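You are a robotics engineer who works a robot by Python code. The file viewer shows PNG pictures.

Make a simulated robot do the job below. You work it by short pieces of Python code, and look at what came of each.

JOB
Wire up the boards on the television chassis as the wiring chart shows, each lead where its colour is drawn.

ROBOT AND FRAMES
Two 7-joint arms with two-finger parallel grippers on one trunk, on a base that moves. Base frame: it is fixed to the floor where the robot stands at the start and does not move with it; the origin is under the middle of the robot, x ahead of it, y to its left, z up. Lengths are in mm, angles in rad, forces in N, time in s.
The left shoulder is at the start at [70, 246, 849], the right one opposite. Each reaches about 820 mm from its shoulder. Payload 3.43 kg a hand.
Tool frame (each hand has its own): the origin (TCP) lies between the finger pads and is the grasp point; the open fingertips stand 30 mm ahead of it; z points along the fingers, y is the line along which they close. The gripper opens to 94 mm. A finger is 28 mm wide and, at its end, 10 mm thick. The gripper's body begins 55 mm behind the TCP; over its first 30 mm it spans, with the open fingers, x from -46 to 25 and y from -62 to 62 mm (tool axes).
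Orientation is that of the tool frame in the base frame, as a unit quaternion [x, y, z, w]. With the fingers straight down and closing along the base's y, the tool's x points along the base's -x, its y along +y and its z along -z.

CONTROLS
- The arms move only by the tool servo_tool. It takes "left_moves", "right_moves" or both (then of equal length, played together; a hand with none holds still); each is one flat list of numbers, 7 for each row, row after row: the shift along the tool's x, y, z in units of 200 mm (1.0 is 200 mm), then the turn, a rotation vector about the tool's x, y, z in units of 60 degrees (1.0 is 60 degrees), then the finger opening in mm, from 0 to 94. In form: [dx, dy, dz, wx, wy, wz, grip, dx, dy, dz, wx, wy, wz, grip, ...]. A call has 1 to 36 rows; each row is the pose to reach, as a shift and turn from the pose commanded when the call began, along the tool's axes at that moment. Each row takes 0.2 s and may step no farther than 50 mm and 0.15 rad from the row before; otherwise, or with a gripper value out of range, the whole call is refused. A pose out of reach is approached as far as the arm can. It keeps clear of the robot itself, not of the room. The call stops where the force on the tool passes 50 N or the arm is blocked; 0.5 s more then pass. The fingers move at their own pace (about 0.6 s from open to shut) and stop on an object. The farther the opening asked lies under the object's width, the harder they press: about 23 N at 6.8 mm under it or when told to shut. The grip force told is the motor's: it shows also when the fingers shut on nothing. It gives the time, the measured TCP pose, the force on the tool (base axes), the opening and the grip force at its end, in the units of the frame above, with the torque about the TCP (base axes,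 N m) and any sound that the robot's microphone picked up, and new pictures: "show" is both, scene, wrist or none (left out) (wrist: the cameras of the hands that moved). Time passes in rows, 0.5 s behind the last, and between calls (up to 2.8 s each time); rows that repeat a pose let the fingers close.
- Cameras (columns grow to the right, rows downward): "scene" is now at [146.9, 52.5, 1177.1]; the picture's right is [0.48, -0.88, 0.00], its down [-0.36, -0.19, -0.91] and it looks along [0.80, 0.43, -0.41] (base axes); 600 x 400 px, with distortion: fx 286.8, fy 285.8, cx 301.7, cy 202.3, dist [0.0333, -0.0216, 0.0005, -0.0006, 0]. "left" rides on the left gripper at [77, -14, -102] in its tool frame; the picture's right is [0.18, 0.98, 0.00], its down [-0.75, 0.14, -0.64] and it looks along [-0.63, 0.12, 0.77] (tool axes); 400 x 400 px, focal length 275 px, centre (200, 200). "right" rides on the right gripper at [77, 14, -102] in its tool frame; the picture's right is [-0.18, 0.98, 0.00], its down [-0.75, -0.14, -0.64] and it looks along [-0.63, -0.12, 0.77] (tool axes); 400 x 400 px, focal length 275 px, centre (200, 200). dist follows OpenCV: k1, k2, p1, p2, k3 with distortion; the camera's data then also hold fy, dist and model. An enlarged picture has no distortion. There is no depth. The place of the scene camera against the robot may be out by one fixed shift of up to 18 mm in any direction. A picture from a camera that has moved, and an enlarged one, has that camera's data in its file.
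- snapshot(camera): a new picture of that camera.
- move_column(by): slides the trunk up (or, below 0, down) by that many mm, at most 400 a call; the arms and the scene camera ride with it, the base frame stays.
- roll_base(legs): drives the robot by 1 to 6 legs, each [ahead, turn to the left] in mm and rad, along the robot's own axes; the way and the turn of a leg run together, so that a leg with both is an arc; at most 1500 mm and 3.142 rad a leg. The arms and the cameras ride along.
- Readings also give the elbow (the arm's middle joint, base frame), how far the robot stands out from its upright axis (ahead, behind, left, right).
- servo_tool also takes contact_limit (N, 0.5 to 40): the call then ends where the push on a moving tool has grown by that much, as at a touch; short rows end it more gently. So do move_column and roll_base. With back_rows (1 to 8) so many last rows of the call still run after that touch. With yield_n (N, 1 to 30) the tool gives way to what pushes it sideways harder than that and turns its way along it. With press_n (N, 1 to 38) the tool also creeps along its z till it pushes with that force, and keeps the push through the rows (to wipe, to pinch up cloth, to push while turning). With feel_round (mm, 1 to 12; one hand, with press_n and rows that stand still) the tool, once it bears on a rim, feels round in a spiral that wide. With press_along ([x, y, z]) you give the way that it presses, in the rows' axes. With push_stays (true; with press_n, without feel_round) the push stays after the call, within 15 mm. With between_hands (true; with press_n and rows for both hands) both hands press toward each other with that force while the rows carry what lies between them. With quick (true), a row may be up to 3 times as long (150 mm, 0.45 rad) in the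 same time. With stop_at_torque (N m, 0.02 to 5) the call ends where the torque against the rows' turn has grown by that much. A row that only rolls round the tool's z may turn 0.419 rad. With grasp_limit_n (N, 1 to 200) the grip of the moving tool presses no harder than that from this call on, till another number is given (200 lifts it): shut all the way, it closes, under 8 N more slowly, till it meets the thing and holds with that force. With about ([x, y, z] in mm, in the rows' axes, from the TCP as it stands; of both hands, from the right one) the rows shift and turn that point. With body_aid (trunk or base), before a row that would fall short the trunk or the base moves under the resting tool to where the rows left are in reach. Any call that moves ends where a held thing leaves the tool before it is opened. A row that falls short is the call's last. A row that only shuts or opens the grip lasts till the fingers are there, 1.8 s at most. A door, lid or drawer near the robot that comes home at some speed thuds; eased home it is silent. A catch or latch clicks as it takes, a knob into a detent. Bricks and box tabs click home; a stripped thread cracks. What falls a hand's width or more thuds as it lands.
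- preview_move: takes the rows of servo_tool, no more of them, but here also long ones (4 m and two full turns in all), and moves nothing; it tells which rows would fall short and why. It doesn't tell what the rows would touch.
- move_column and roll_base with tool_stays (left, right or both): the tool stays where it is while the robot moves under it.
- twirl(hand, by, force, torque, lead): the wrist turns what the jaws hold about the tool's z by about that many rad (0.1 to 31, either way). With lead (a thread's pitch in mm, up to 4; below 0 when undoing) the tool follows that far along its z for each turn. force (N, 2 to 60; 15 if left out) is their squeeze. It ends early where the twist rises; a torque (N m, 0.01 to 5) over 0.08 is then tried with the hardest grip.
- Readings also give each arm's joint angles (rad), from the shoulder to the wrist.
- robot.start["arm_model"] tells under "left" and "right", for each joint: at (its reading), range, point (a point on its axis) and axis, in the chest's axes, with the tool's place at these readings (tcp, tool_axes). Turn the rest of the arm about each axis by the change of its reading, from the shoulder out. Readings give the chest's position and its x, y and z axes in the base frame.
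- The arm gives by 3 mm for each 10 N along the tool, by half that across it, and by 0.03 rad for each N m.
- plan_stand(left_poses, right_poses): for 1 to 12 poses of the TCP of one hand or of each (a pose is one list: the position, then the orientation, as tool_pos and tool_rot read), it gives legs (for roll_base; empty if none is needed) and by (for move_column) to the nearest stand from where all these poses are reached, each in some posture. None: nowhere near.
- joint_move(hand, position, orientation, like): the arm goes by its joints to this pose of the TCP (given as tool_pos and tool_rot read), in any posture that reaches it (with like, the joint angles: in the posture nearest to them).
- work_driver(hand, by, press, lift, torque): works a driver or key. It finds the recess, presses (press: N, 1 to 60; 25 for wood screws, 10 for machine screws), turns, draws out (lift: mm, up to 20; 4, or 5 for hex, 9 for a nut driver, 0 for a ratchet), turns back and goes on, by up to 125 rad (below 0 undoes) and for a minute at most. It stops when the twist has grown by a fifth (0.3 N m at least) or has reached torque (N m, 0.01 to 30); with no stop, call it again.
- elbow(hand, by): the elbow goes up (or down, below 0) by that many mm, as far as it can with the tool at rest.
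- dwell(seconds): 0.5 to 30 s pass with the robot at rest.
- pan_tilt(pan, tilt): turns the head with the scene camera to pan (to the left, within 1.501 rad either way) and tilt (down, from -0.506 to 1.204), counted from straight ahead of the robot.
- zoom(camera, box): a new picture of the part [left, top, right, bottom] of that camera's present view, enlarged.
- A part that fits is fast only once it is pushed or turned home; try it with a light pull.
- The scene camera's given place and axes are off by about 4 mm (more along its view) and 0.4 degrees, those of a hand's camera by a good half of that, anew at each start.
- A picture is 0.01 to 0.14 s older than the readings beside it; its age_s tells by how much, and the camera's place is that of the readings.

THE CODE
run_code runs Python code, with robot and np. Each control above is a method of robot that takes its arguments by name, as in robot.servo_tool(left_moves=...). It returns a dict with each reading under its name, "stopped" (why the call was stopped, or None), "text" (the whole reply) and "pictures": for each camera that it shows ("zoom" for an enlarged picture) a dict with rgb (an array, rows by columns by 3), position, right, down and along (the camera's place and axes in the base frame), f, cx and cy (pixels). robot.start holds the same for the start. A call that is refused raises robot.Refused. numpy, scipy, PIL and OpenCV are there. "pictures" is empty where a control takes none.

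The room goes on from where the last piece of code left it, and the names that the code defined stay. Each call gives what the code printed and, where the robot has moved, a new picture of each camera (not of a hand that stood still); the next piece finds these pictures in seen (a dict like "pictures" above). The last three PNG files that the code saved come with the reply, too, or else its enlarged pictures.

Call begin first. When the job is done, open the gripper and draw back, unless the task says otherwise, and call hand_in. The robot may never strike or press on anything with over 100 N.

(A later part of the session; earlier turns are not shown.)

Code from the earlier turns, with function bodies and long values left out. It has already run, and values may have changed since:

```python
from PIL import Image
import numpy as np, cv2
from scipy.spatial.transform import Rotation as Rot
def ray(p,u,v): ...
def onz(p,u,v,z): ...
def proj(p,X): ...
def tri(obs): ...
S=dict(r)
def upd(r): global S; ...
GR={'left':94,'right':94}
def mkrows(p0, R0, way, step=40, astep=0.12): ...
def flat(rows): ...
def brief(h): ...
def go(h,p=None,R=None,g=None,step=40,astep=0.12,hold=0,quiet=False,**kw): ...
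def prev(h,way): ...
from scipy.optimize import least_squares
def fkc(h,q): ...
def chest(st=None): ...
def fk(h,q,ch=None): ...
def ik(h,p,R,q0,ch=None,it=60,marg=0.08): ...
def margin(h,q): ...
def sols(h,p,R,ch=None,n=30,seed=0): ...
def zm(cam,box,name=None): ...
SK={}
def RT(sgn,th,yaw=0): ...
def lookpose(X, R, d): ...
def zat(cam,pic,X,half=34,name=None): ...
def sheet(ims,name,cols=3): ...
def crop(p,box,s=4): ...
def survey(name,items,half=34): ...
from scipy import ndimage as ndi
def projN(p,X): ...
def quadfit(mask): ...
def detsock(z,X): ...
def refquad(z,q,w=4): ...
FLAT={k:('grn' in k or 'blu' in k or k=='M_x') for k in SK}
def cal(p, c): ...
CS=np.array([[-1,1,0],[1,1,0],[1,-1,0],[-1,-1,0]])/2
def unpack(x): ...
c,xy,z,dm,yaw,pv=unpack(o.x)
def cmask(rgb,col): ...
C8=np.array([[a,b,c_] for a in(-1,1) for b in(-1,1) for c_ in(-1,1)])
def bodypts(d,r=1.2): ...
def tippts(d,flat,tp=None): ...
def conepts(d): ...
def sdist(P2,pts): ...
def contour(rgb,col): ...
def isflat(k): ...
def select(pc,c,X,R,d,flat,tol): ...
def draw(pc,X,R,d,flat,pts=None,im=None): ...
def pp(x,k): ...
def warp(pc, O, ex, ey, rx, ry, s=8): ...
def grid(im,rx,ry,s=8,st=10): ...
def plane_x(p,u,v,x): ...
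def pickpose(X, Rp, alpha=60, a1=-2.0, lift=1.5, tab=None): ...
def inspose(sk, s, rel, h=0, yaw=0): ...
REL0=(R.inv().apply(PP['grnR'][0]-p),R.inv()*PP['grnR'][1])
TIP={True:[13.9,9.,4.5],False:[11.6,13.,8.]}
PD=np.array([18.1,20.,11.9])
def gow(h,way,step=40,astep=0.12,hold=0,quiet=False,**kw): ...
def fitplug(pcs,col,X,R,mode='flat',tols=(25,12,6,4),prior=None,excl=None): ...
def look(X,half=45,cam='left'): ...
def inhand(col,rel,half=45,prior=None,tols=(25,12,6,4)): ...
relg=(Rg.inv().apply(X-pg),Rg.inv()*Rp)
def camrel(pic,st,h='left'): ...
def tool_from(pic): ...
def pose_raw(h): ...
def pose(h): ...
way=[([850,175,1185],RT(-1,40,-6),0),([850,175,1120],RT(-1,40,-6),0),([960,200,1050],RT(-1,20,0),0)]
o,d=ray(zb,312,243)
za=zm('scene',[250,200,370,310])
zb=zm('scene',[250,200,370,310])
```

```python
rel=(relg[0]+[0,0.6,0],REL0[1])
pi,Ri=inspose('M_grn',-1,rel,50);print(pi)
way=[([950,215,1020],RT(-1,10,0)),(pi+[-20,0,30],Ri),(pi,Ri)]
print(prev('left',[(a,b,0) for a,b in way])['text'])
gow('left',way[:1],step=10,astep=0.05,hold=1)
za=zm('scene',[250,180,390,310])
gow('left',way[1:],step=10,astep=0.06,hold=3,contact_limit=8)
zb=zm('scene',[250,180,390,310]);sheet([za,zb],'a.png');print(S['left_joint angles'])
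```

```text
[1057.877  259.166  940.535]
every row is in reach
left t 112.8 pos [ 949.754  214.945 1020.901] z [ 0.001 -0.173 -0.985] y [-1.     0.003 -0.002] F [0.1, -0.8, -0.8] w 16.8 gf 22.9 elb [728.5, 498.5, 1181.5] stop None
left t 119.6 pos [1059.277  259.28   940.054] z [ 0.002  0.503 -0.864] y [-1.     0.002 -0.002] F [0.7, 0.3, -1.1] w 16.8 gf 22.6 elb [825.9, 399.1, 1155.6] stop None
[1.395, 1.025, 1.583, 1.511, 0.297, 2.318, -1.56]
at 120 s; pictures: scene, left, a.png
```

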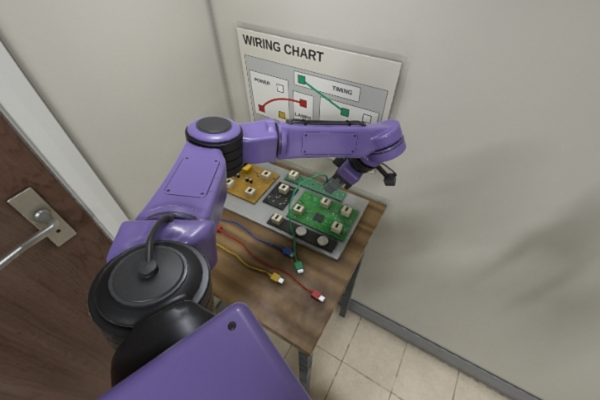

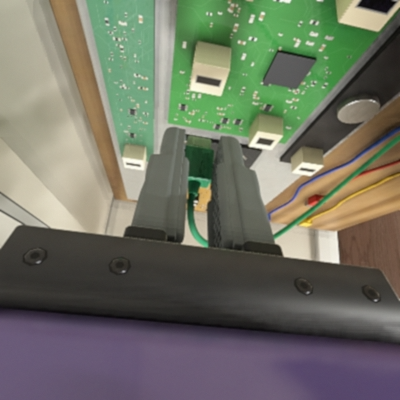

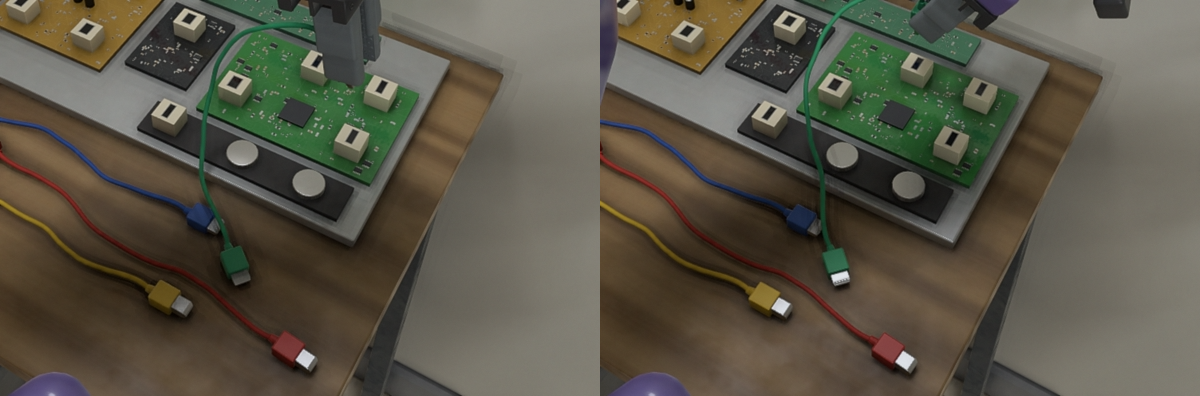

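```python
def slotpts(sk,dx=(0,0,0)):
    d=dm[:2] if FLAT[sk] else dm[2:]
    return CS*[d[0],d[1],0]+SK[sk]+dx
def wire(im,pc,P,edges,cl,s=1):
    uv=projN(pc,P)*s
    for i,j in edges: cv2.line(im,tuple(int(v) for v in np.round((uv[i]-.5)*16)),tuple(int(v) for v in np.round((uv[j]-.5)*16)),cl,1,cv2.LINE_AA,4)
E8=[(i,j) for i in range(8) for j in range(i) if (C8[i]!=C8[j]).sum()==1]
def overlay(pc,X,Rp,fl,sk=None,dx=(0,0,0),s=2,gain=1.):
    im=cv2.resize(np.clip(255*(pc['rgb']/255.)**(1/gain),0,255).astype(np.uint8),None,fx=s,fy=s,interpolation=cv2.INTER_CUBIC);raw=im.copy()
    wire(im,pc,Rp.apply(C8*PD/2)+X,E8,(255,255,255),s)
    w,l,t=TIP[fl]
    wire(im,pc,Rp.apply(C8*[w/2,(l-2.5)/2,t/2]+[0,10+(l-2.5)/2,0])+X,E8,(0,255,255),s)
    wire(im,pc,Rp.apply(C8*[w/2-.8,0,t/2-.8]+[0,10+l,0])+X,E8,(255,255,0),s)
    if sk: wire(im,pc,slotpts(sk,dx),[(0,1),(1,2),(2,3),(3,0)],(255,0,0),s)
    return np.hstack([raw,im])
def view(rel,col,sk=None,half=40,gain=1.3,name='a.png',off=8):
    p,R=pose('left');X=p+R.apply(rel[0]);Rp=R*rel[1]
    pc=look(X+Rp.apply([0,off,0]),half)
    Image.fromarray(overlay(pc,X,Rp,isflat(col),sk,gain=gain)).save(name)
    print('plug',X,'axis',Rp.apply([0,1,0]),'width',Rp.apply([1,0,0]),'zoomf',pc['f'],pc['cx'],pc['cy'])
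    return pc,X,Rp
pi,Ri=inspose('M_grn',-1,rel,17)
go('left',pi,Ri,step=8,hold=3,contact_limit=5)
pc,X,Rp=view(rel,'grn','M_grn',off=12)
sc=robot.snapshot(camera='scene')['pictures']['scene'];zat('scene',sc,X,33,'b.png');
```

```text
left t 121.7 pos [1058.472  258.296  908.71 ] z [-0.005  0.495 -0.869] y [-1.    -0.002  0.004] F [-0.1, 0.5, -0.4] w 16.8 gf 23.3 elb [824.8, 395.6, 1139.4] stop None
plug [1057.467  278.968  886.817] axis [-0.004 -0.005 -1.   ] width [-1.    -0.002  0.004] zoomf 1373.4 205.0 460.0
at 122 s; pictures: scene, left, a.png, b.png
```

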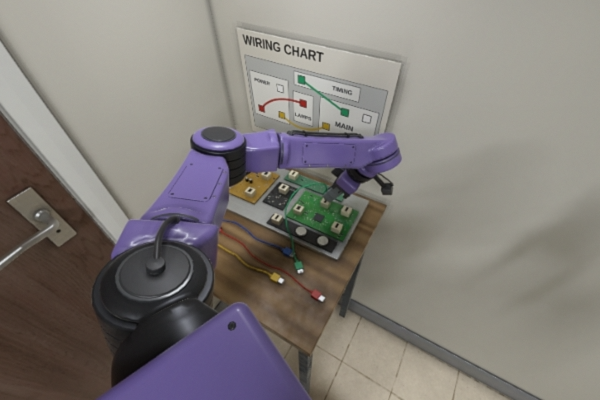

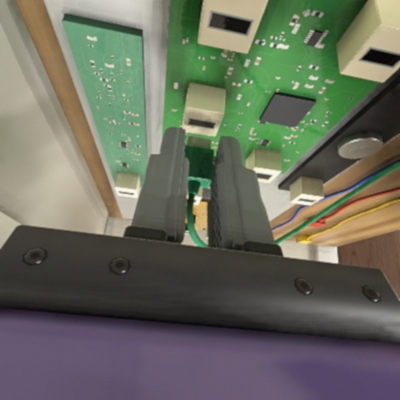

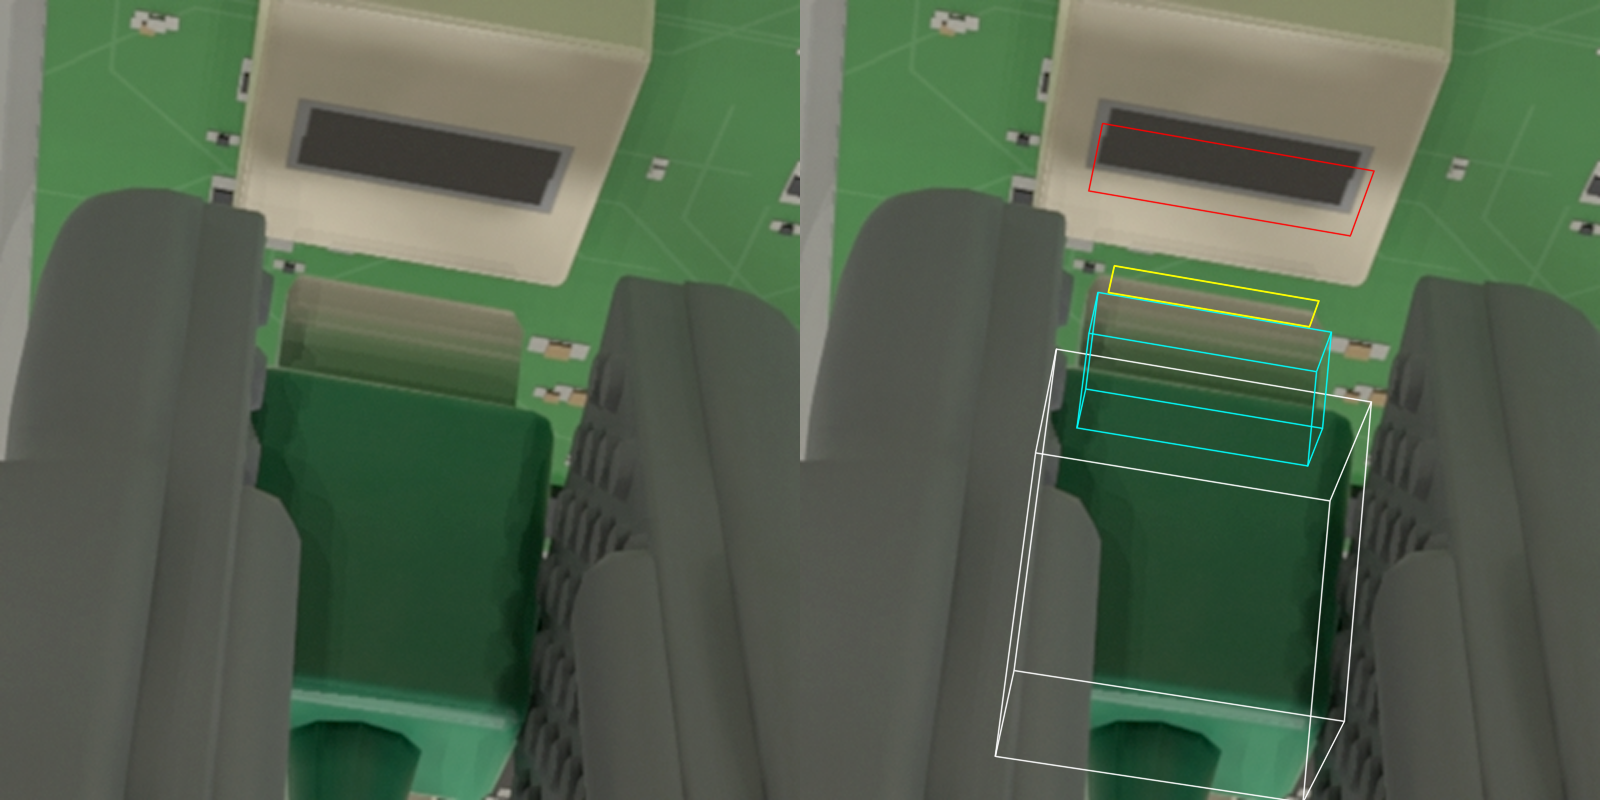

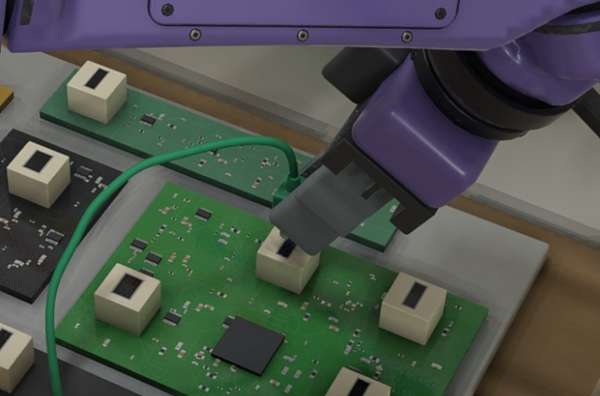

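```python
def gradmag(rgb):
    im=np.log(cv2.GaussianBlur(rgb.astype(np.float32),(0,0),0.9)+15)
    gx=cv2.Sobel(im,cv2.CV_32F,1,0)/8;gy=cv2.Sobel(im,cv2.CV_32F,0,1)/8
    return gx,gy
def edgeresp(G,P,n):
    gx,gy=G;c=[P[...,1]-.5,P[...,0]-.5]
    return np.sqrt(sum((ndi.map_coordinates(gx[...,k],c,order=1,mode='constant')*n[...,0]+ndi.map_coordinates(gy[...,k],c,order=1,mode='constant')*n[...,1])**2 for k in range(3)))
def fitslot(pc,sk,rng=30,hide=None):
    # translation of the socket in this picture's frame, from the frame's outer edge
    im=pc['rgb'].astype(np.float32);ch=cv2.GaussianBlur((im[...,0]-im[...,2])/(im.sum(2)+30),(0,0),0.8)
    q=projN(pc,slotpts(sk));cen=q.mean(0);P=[];N=[]
    for i in range(4):
        a,b=q[i],q[(i+1)%4];d=b-a;n=np.array([-d[1],d[0]])/np.linalg.norm(d);n*=np.sign(n@(a-cen))
        for t in np.linspace(.1,.9,12): P.append(a+t*d);N.append(n)
    P=np.array(P);N=np.array(N);sh=np.array([[u,v] for u in range(-rng,rng+1) for v in range(-rng,rng+1)],float)
    f=lambda Q: ndi.map_coordinates(ch,[Q[...,1]-.5,Q[...,0]-.5],order=1,mode='nearest')
    Q=P[None]+sh[:,None];sc=np.clip(f(Q+2.5*N)-f(Q-2.5*N),-.05,.05).mean(1)
    q2=refquad(pc,q+sh[sc.argmax()],3)
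    o=least_squares(lambda x:np.r_[(projN(pc,slotpts(sk,x))-q2).ravel()/.5,x/2.0],np.zeros(3))
    return o.x,np.sqrt(np.mean(o.fun[:8]**2))*.5
def fithand(pc,X,Rp,fl,w=12):
    # 2D shift of the held plug across the line of sight
    G=gradmag(pc['rgb']);B=bodypts(PD);tw,tl,tt=TIP[fl]
    los=X-pc['position'];los/=np.linalg.norm(los);e1=np.cross(pc['down'],los);e1/=np.linalg.norm(e1);e2=np.cross(los,e1)
    sR=np.sign(Rp.apply([1,0,0])@pc['right']);sT=-np.sign(Rp.apply([0,0,1])@los);r=1.2
    l=Rp.inv().apply(los)
    nf=np.cross([1,0,0],l);nf/=np.linalg.norm(nf);nf*=np.sign(nf[1])
    segs={'front':(np.array([-4,10-r,sT*(PD[2]/2-r)])+r*nf,np.array([5,10-r,sT*(PD[2]/2-r)])+r*nf),
      'right':([sR*PD[0]/2,-3,sT*(PD[2]/2-r)],[sR*PD[0]/2,8,sT*(PD[2]/2-r)]),
      'tipR':([sR*tw/2,13.5,sT*tt/2],[sR*tw/2,10+tl-2.7,sT*tt/2])}
    sh=np.array([[a,b] for a in np.arange(-1.5,1.51,.05) for b in np.arange(-2,2.01,.05)]);tot=np.zeros(len(sh))
    J=np.c_[projN(pc,X+e1)[0]-projN(pc,X)[0],projN(pc,X+e2)[0]-projN(pc,X)[0]]
    for k,(a,b) in segs.items():
        uv=projN(pc,Rp.apply(np.linspace(a,b,15))+X);d=uv[-1]-uv[0];n=np.array([-d[1],d[0]])/np.linalg.norm(d)
        Q=uv[None]+(sh@J.T)[:,None];e=edgeresp(G,Q,np.broadcast_to(n,Q.shape)).mean(1);tot+=e/e.max()
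    s=sh[tot.argmax()];print('hand shift',s,'score',tot.max().round(2))
    return X+s[0]*e1+s[1]*e2
dx,e=fitslot(pc,'M_grn');X2=fithand(pc,X,Rp,True);print(dx,e,X2-X)
Image.fromarray(overlay(pc,X2,Rp,True,'M_grn',dx,gain=1.3)).save('a.png')
print('tip - slot',X2+Rp.apply([0,19,0])-SK['M_grn']-dx)
```

```text
hand shift [-0.75  0.1 ] score 2.03
[ 0.462 -2.097 -0.147] 0.24380191267549528 [0.723 0.157 0.157]
tip - slot [0.642 1.168 9.376]
at 122 s; pictures: a.png
```

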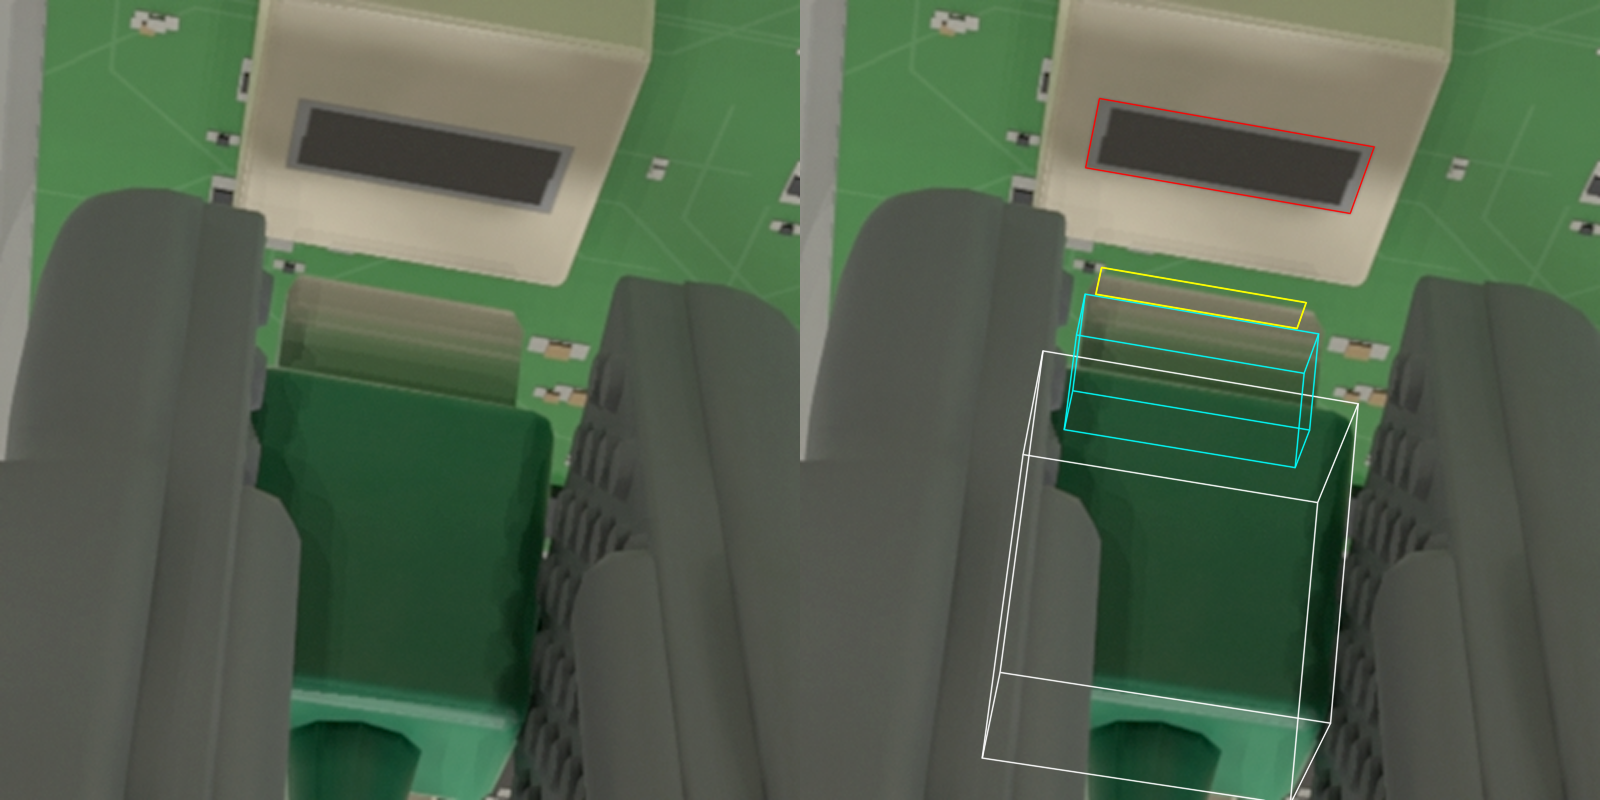

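```python
def mv(h,d,rot=None,about=None,g=None,step=5,hold=2,quiet=False,**kw):
    p0,R0=pose(h);d=np.array(d,float);R=R0 if rot is None else Rot.from_rotvec(rot)*R0
    p=p0+d
    if about is not None: p=about+d+(R*R0.inv()).apply(p0-about)
    if g is not None: GR[h]=g
    rows=mkrows(p0,R0,[(p,R,GR[h])],step,0.05);rows+=[rows[-1]]*hold
    r=upd(robot.servo_tool(**{h+'_moves':flat(rows)},**kw))
    if not quiet:
        brief(h)
        for l in r['text'].split('\n'):
            if 'sound' in l or 'click' in l or 'mean' in l: print('   ',l)
    return r
p,R=pose('left');rel=(R.inv().apply(X+(X2-X)*0.65-p),rel[1]);print(rel[0])
def measure(rel,col,sk,name='a.png',Rfix=None):
    p,R=pose('left');X=p+R.apply(rel[0]);Rp=R*rel[1]
    pc=look(X+Rp.apply([0,12,0]),40);dx,e=fitslot(pc,sk);fl=isflat(col)
    Image.fromarray(overlay(pc,X,Rp,fl,sk,dx,gain=1.3)).save(name)
    off=X+Rp.apply([0,10+TIP[fl][1],0])-SK[sk]-dx
    print('slot dx',dx,'rms',round(e,2),'tip-slot',off,'axis',Rp.apply([0,1,0]),'width',Rp.apply([1,0,0]))
    return off,pc,X,Rp
mv('left',[-0.35,-1.2,-5])
off,pc,X,Rp=measure(rel,'grn','M_grn')
```

```text
[-7.249  0.404 29.223]
left t 122.8 pos [1058.33   256.849  903.162] z [-0.002  0.496 -0.868] y [-1.    -0.     0.003] F [-0.7, 0.4, -0.6] w 16.8 gf 23.2 elb [830.9, 394.9, 1135.4] stop None
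    left_mean force: [0.52, -0.21, 0.32]
    right_mean force: [0.08, 0.1, -0.32]
slot dx [ 0.496 -1.972 -0.462] rms 0.22 tip-slot [ 0.317 -0.431  4.099] axis [-0.003 -0.005 -1.   ] width [-1.    -0.     0.003]
at 123 s; pictures: scene, left, a.png
```

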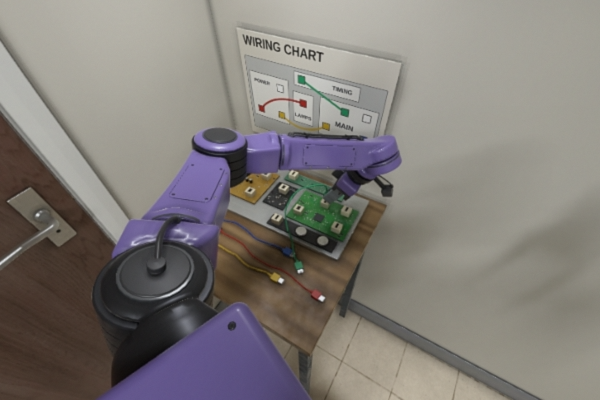

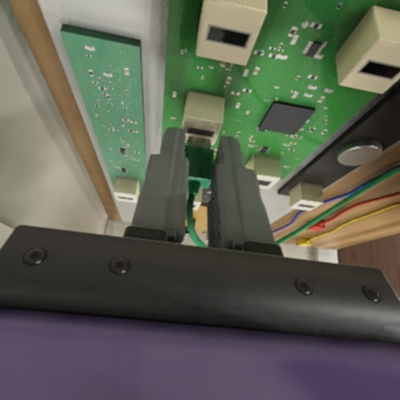

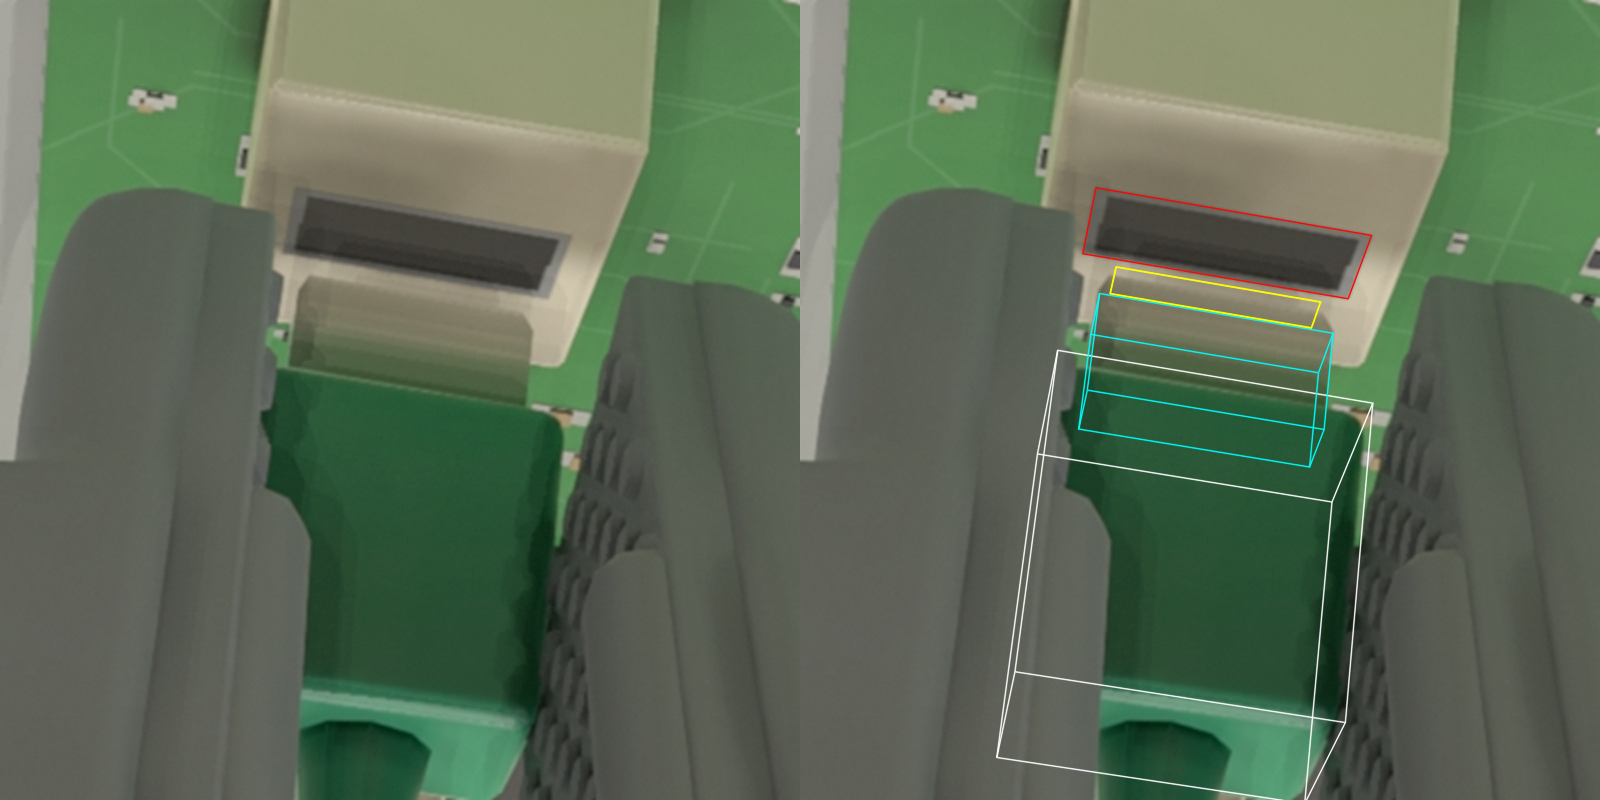

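```python
mv('left',[-0.3,0.3,-1.5])
r=mv('left',[0,0,-7],step=0.7,contact_limit=4)
off,pc,X,Rp=measure(rel,'grn','M_grn')
```

```text
left t 123.4 pos [1058.242  258.395  900.96 ] z [-0.003  0.495 -0.869] y [-1.    -0.001  0.003] F [-0.4, -0.1, 0.7] w 16.8 gf 23.4 elb [825.7, 397.4, 1135.3] stop None
    left_mean force: [-0.32, -0.18, -0.06]
    right_mean force: [-0.27, -0.31, -0.05]
left t 126.0 pos [1057.069  257.699  895.652] z [-0.004  0.497 -0.868] y [-1.    -0.002  0.003] F [0.1, 1.4, 3.0] w 16.8 gf 22.7 elb [826.2, 395.5, 1129.7] stop None
    left_mean force: [0.12, 0.78, 3.0]
    right_mean force: [0.49, 0.41, 0.39]
slot dx [-1.322 -0.329  3.865] rms 3.85 tip-slot [ 0.801 -1.163 -7.705] axis [-0.003 -0.003 -1.   ] width [-1.    -0.002  0.003]
at 126 s; pictures: scene, left, a.png
```

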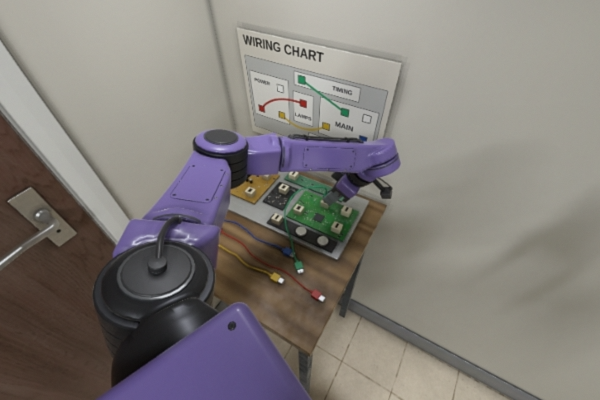

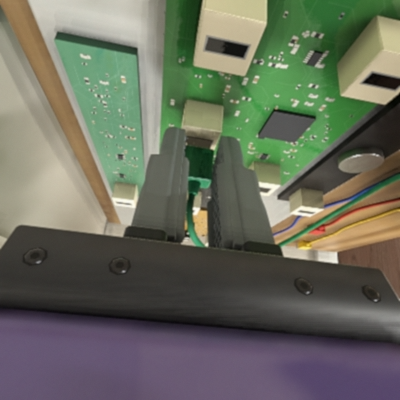

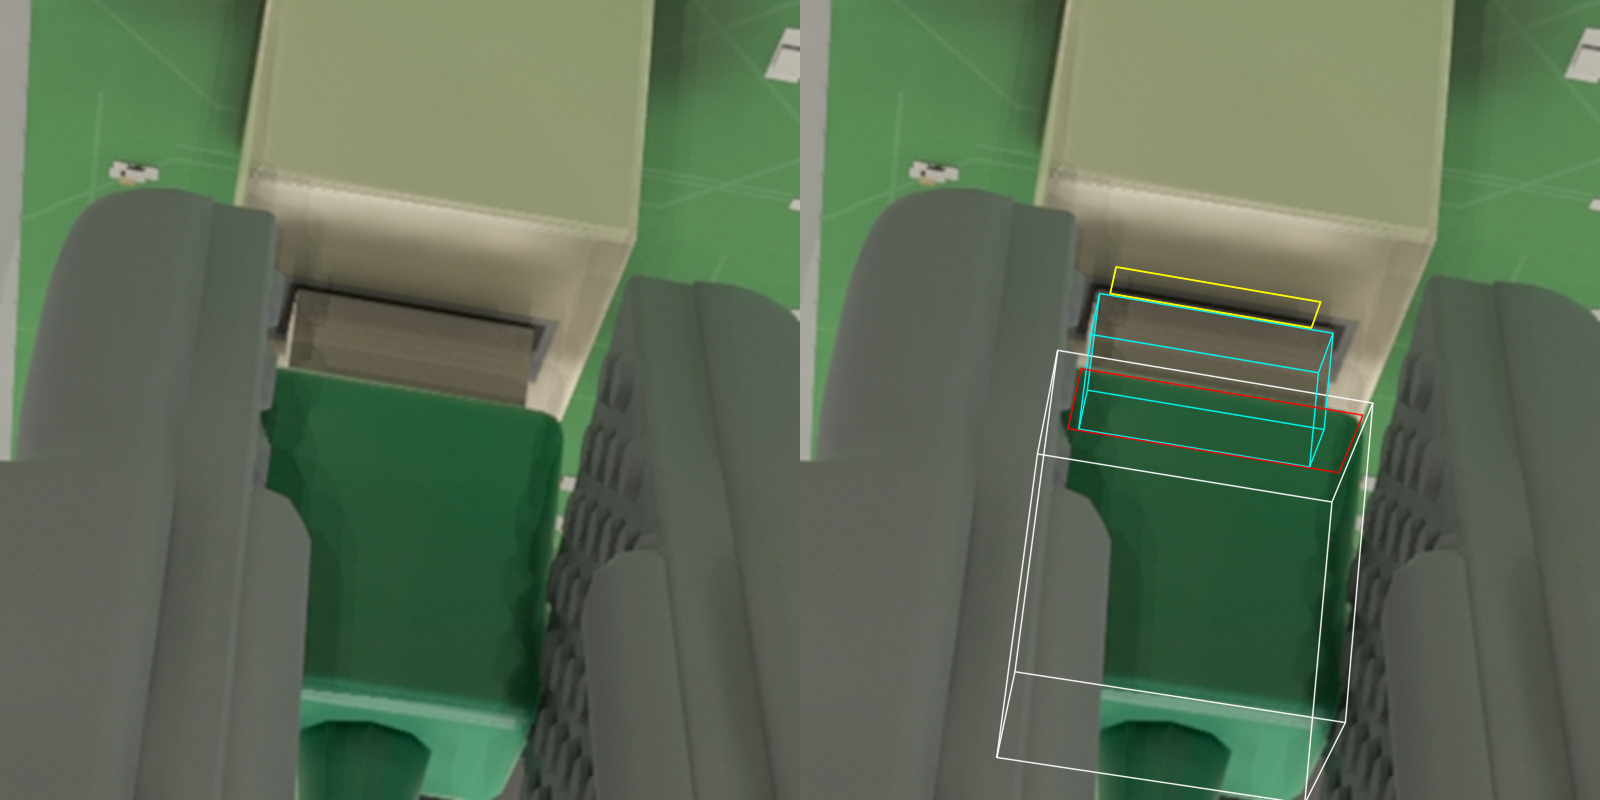

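```python
def showh(rel,name='a.png',half=40,gain=1.3):
    p,R=pose('left');X=p+R.apply(rel[0]);Rp=R*rel[1]
    pc=look(X+Rp.apply([0,12,0]),half)
    im=cv2.resize(np.clip(255*(pc['rgb']/255.)**(1/gain),0,255).astype(np.uint8),None,fx=1.5,fy=1.5,interpolation=cv2.INTER_CUBIC)
    if name: Image.fromarray(im).save(name)
    return im
ims=[]
for i in range(3):
    r=mv('left',[0,0,-2.5],step=0.6,contact_limit=10);ims.append(showh(rel,None))
    if r['stopped'] or r['left_wrist_force'][2]>14: break
sheet(ims,'a.png')
```

```text
left t 127.6 pos [1057.466  257.69   894.038] z [-0.002  0.499 -0.867] y [-1.    -0.002  0.001] F [-0.4, 1.6, 5.8] w 16.8 gf 23.0 elb [826.7, 391.4, 1129.4] stop None
    left_mean force: [-0.31, 0.79, 6.01]
    right_mean force: [-0.23, 0.27, -0.12]
left t 129.2 pos [1057.496  257.283  894.164] z [ 0.001  0.5   -0.866] y [-1.    -0.001 -0.002] F [0.8, 1.0, 8.6] w 16.8 gf 22.9 elb [826.7, 391.4, 1129.4] stop None
    left_mean force: [0.81, 1.31, 8.65]
    right_mean force: [-0.19, -0.22, -0.09]
left t 130.9 pos [1057.071  257.205  890.452] z [ 0.001  0.501 -0.866] y [-1.    -0.002 -0.002] F [0.4, 0.7, 8.8] w 16.8 gf 23.1 elb [826.7, 396.0, 1132.2] stop None
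    left_mean force: [0.74, 0.45, 11.01]
    right_mean force: [-0.17, -0.17, -0.07]
at 131 s; pictures: scene, left, a.png
```

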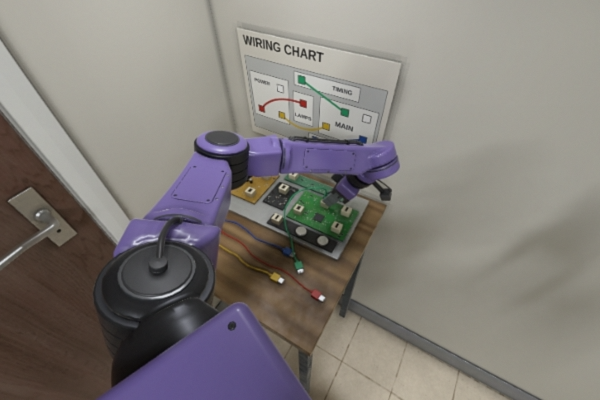

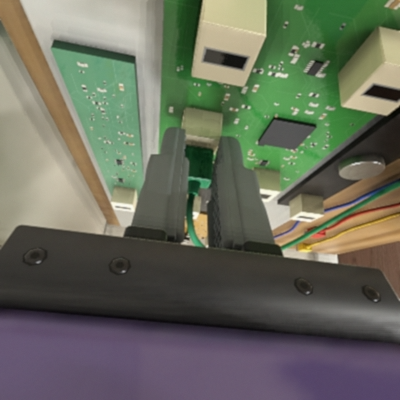

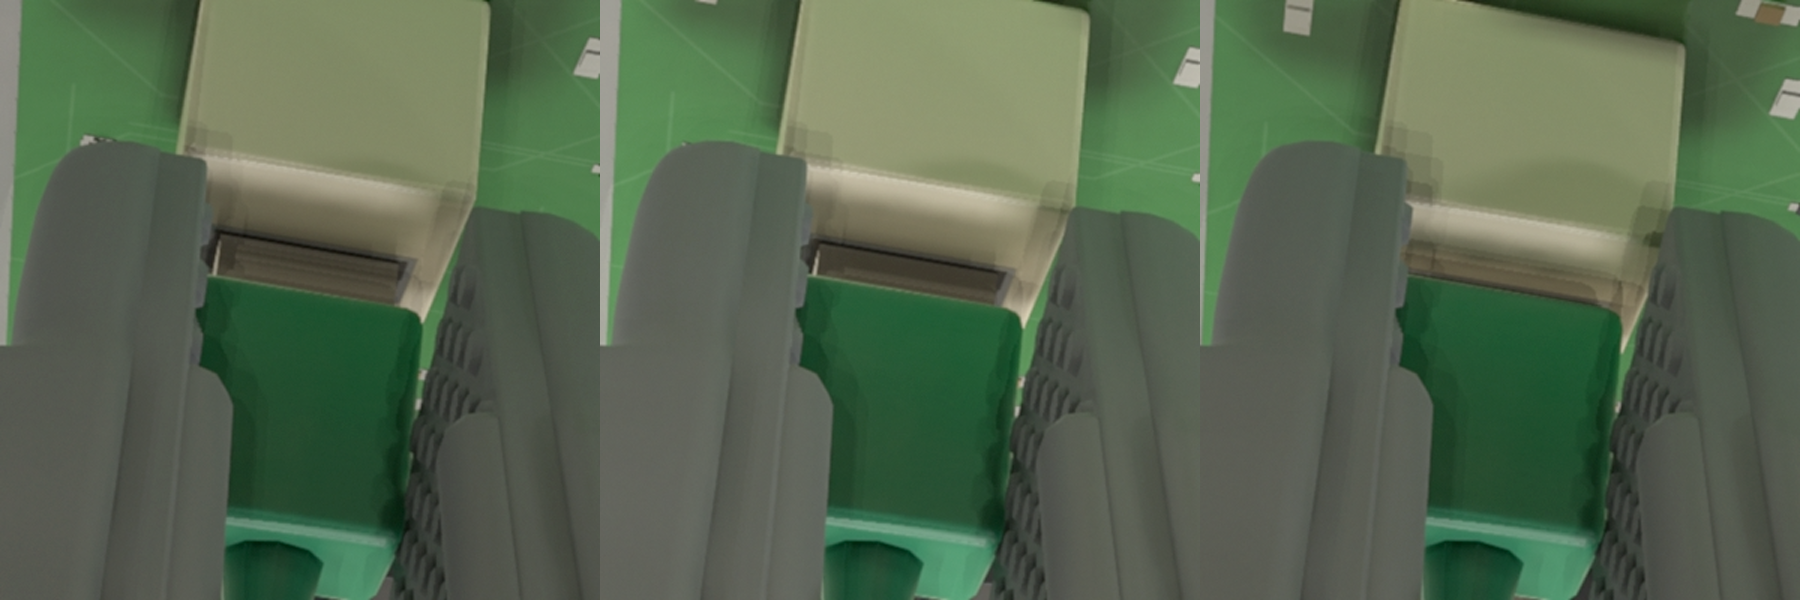

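```python
print(r['text'])
ims=[]
for i in range(3):
    r=mv('left',[0,0,-2],step=0.6,contact_limit=10,hold=3);ims.append(showh(rel,None))
    if r['stopped'] or r['left_mean force'][2]>18: break
sheet(ims,'a.png');print(r['text'][-300:])
```

```text
time: 130.9
left_tool_pos: [1058.2, 258.4, 890.9]
left_tool_rot: [0.684, -0.682, -0.184, -0.183]
left_wrist_force: [0.4, 0.7, 8.8]
left_mean force: [0.74, 0.45, 11.01]
left_wrist_torque: [0.2, -0.01, -0.04]
left_width: 16.8
left_grasp_force: 23.1
left_joint angles: [1.251, 0.988, 1.641, 1.457, 0.307, 2.199, -1.47]
left_elbow: [826.7, 396.0, 1132.2]
right_tool_pos: [704.1, -305.3, 1119.3]
right_tool_rot: [0.194, 0.981, 0.001, 0.001]
right_wrist_force: [-0.2, 0.2, -0.2]
right_mean force: [-0.17, -0.17, -0.07]
right_wrist_torque: [0.01, 0.0, -0.03]
right_width: 93.9
right_grasp_force: 0.1
right_joint angles: [2.442, 1.037, 1.016, 2.138, 1.436, 1.874, -2.763]
right_elbow: [412.7, -468.0, 1303.9]
left joints allow a turn about the tool's z of: [1.745, -5.236]
trunk travel left (down, up): [-763.0, 77.0]
robot x, y, heading: [417.8, 54.0, -0.388]
stands out: [600.0, 272.0, 537.0, 558.0]
chest position: [417.8, 50.7, 1185.7]
chest axes: [[0.9244, -0.3814, 0.0006], [0.3814, 0.9244, 0.0006], [-0.0008, -0.0003, 1.0]]
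head pan, tilt: [0.899, 0.85]
left t 132.4 pos [1057.178  257.318  888.909] z [ 0.     0.501 -0.865] y [-1.    -0.003 -0.002] F [0.8, 2.0, 8.4] w 16.8 gf 23.3 elb [825.5, 392.7, 1127.9] stop None
    left_mean force: [0.17, 1.11, 8.83]
    right_mean force: [0.03, 0.42, 0.32]
left t 134.0 pos [1057.993  257.108  888.929] z [ 0.002  0.504 -0.863] y [-1.    -0.002 -0.003] F [-0.5, 1.6, 12.1] w 16.8 gf 23.3 elb [826.5, 391.4, 1127.9] stop None
    left_mean force: [0.17, 1.37, 11.62]
    right_mean force: [0.0, -0.36, 0.15]
left t 135.6 pos [1056.03   257.182  888.723] z [ 0.002  0.506 -0.863] y [-1.    -0.003 -0.004] F [-0.2, 3.2, 16.0] w 16.8 gf 23.0 elb [827.2, 389.4, 1127.4] stop None
    left_mean force: [0.49, 1.95, 16.57]
    right_mean force: [-0.18, 0.0, -0.39]
745, -5.061]
trunk travel left (down, up): [-763.0, 77.0]
robot x, y, heading: [417.8, 54.0, -0.388]
stands out: [600.0, 272.0, 534.0, 559.0]
chest position: [415.8, 50.3, 1184.8]
chest axes: [[0.9245, -0.3813, 0.0017], [0.3813, 0.9245, 0.0012], [-0.0021, -0.0005, 1.0]]
head pan, tilt: [0.899, 0.85]
at 136 s; pictures: scene, a.png
```

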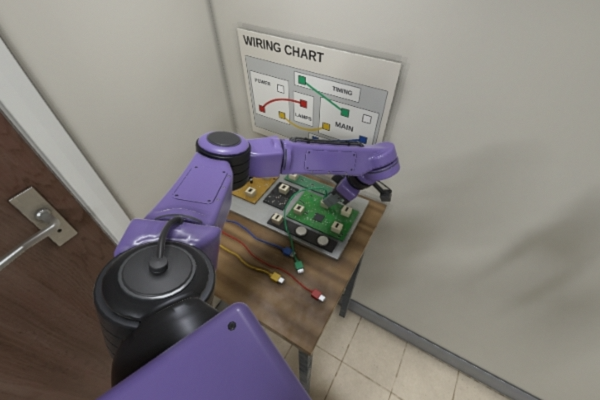

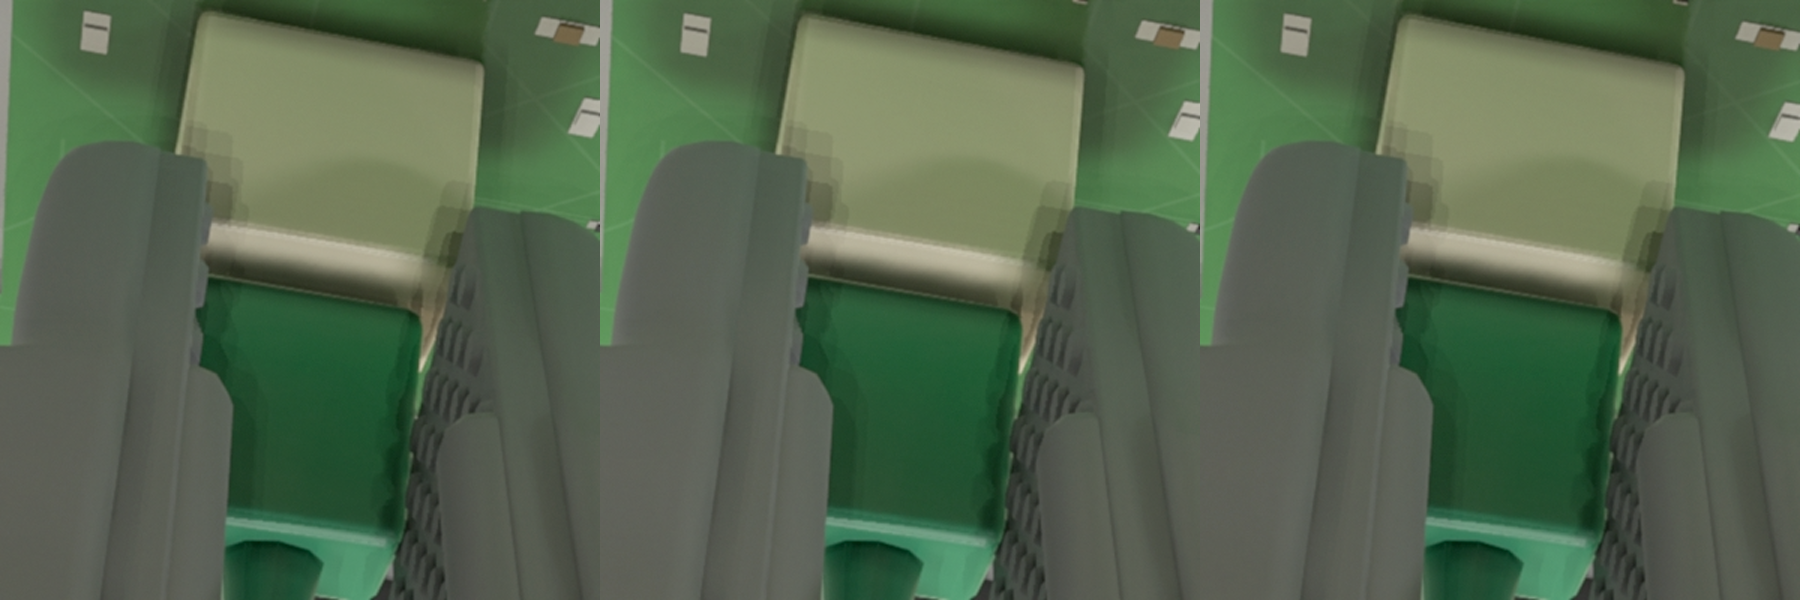

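```python
def Fm(h='left'): return np.array(S.get(h+'_mean force',S[h+'_wrist_force']))
def setforce(target,h='left',k=2.4,tol=0.8,n=6,lat=True):
    for i in range(n):
        F=Fm(h);e=F[2]-target
        if abs(e)<tol:break
        d=np.clip(e/k*0.8,-3,4)
        mv(h,[0,0,d],step=1.0,hold=4)
ims=[]
mv('left',[0,0,-2.5],step=0.6,hold=4);ims.append(showh(rel,None))
setforce(0);ims.append(showh(rel,None))
setforce(-3);ims.append(showh(rel,None))
setforce(3)
sheet(ims,'a.png')
```

```text
left t 137.5 pos [1056.413  256.371  887.856] z [ 0.003  0.509 -0.861] y [-1.    -0.003 -0.006] F [-0.4, 3.0, 22.3] w 16.8 gf 23.6 elb [826.4, 391.2, 1124.5] stop None
    left_mean force: [0.02, 3.31, 22.15]
    right_mean force: [0.08, -0.15, 0.14]
left t 139.2 pos [1056.247  258.255  888.243] z [ 0.001  0.504 -0.864] y [-1.    -0.004 -0.003] F [0.2, 2.5, 13.7] w 16.8 gf 22.9 elb [828.7, 391.9, 1129.8] stop None
    left_mean force: [-0.17, 2.08, 13.71]
    right_mean force: [-0.1, 0.2, -0.12]
left t 140.9 pos [1056.979  256.88   887.739] z [-0.001  0.499 -0.867] y [-1.    -0.004 -0.001] F [0.4, 0.2, 4.6] w 16.8 gf 22.8 elb [825.5, 392.7, 1129.6] stop None
    left_mean force: [-0.08, 0.23, 5.07]
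    right_mean force: [0.06, 0.16, -0.17]
left t 142.2 pos [1057.136  258.465  889.325] z [-0.002  0.497 -0.868] y [-1.    -0.002  0.002] F [0.3, 0.1, 0.6] w 16.8 gf 22.9 elb [826.4, 392.2, 1130.1] stop None
    left_mean force: [-0.18, -0.14, 0.7]
    right_mean force: [0.15, -0.14, 0.26]
left t 143.5 pos [1058.411  257.583  888.038] z [-0.004  0.493 -0.87 ] y [-1.    -0.002  0.004] F [-0.3, -0.5, -2.9] w 16.8 gf 23.0 elb [825.7, 395.2, 1127.8] stop None
    left_mean force: [-1.21, -0.54, -2.49]
    right_mean force: [-0.03, -0.17, 0.01]
left t 144.8 pos [1057.068  258.672  889.061] z [-0.002  0.497 -0.868] y [-1.    -0.002  0.001] F [-0.4, 0.6, 2.5] w 16.8 gf 23.1 elb [829.2, 393.3, 1130.7] stop None
    left_mean force: [-0.67, 0.02, 2.18]
    right_mean force: [-0.12, 0.11, 0.19]
left t 145.9 pos [1056.994  258.596  889.01 ] z [-0.002  0.497 -0.868] y [-1.    -0.002  0.001] F [-0.8, -0.3, 2.4] w 16.8 gf 23.3 elb [829.2, 393.3, 1130.7] stop None
    left_mean force: [-0.5, 0.49, 2.77]
    right_mean force: [0.45, 0.07, -0.24]
at 146 s; pictures: scene, a.png
```

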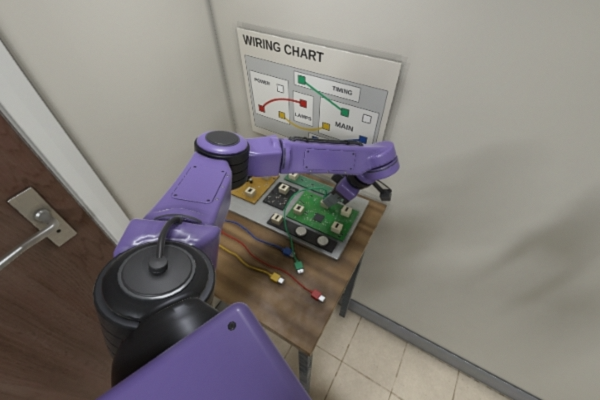

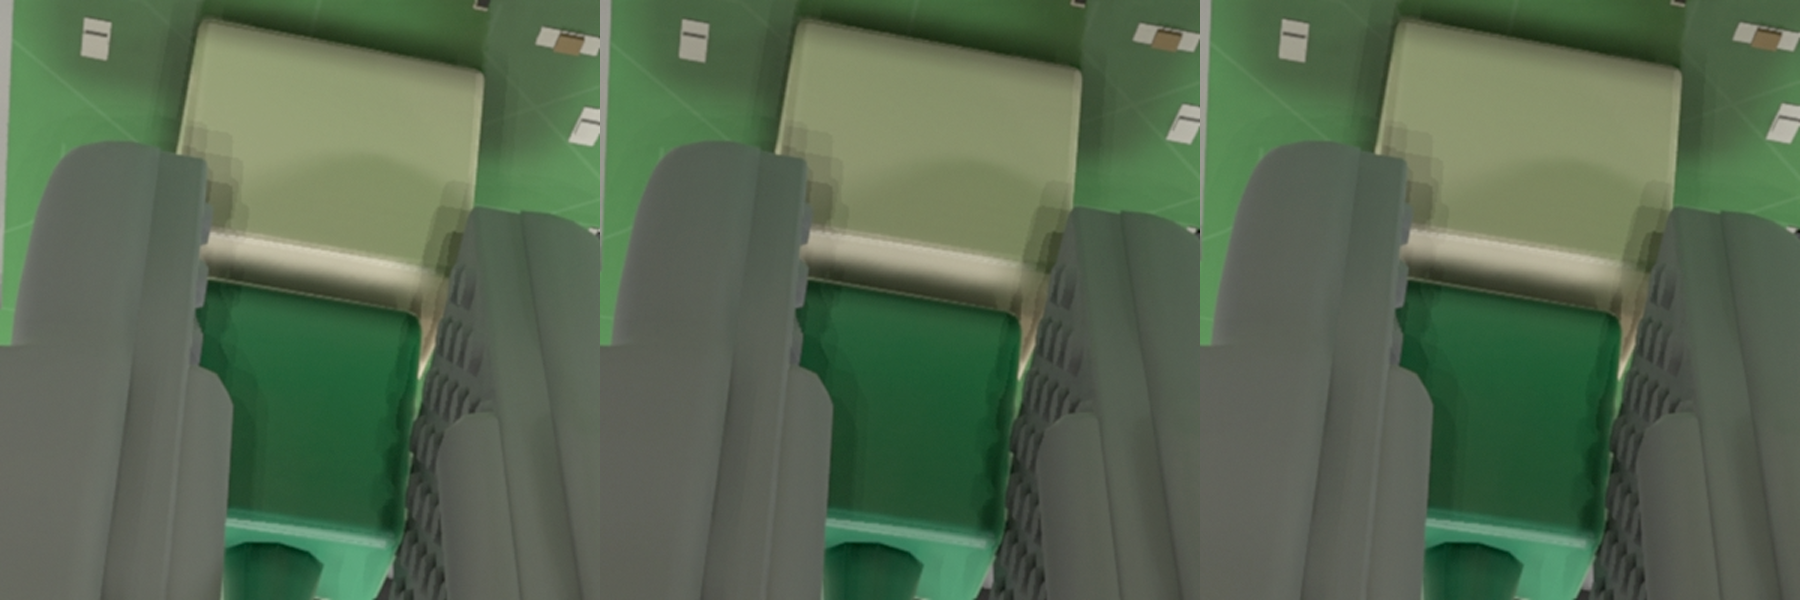

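```python
mv('left',[0,0,0],g=36,hold=4)
p,R=pose('left')
mv('left',R.apply([0,0,-45])+[0,0,5],step=10)
a=look(SK['M_grn']+[0,0,5],34)
sc=robot.snapshot(camera='scene')['pictures']['scene'];b=zat('scene',sc,SK['M_grn'],33)
c_=zm('scene',[250,180,390,310])
sheet([a,b,c_],'a.png')
```

```text
left t 147.3 pos [1057.277  256.546  886.298] z [-0.003  0.496 -0.868] y [-1.    -0.002  0.002] F [0.0, 0.2, -0.2] w 35.8 gf 0.0 elb [825.3, 392.8, 1128.0] stop None
    left_mean force: [0.19, 0.01, 0.53]
    right_mean force: [0.05, 0.1, -0.13]
left t 148.9 pos [1056.317  235.879  931.364] z [-0.002  0.497 -0.868] y [-1.    -0.002  0.002] F [0.7, 0.6, 0.4] w 35.8 gf 0.0 elb [832.7, 389.1, 1143.5] stop None
    left_mean force: [0.07, 0.19, 0.18]
    right_mean force: [0.15, -0.23, -0.28]
at 149 s; pictures: scene, left, a.png
```

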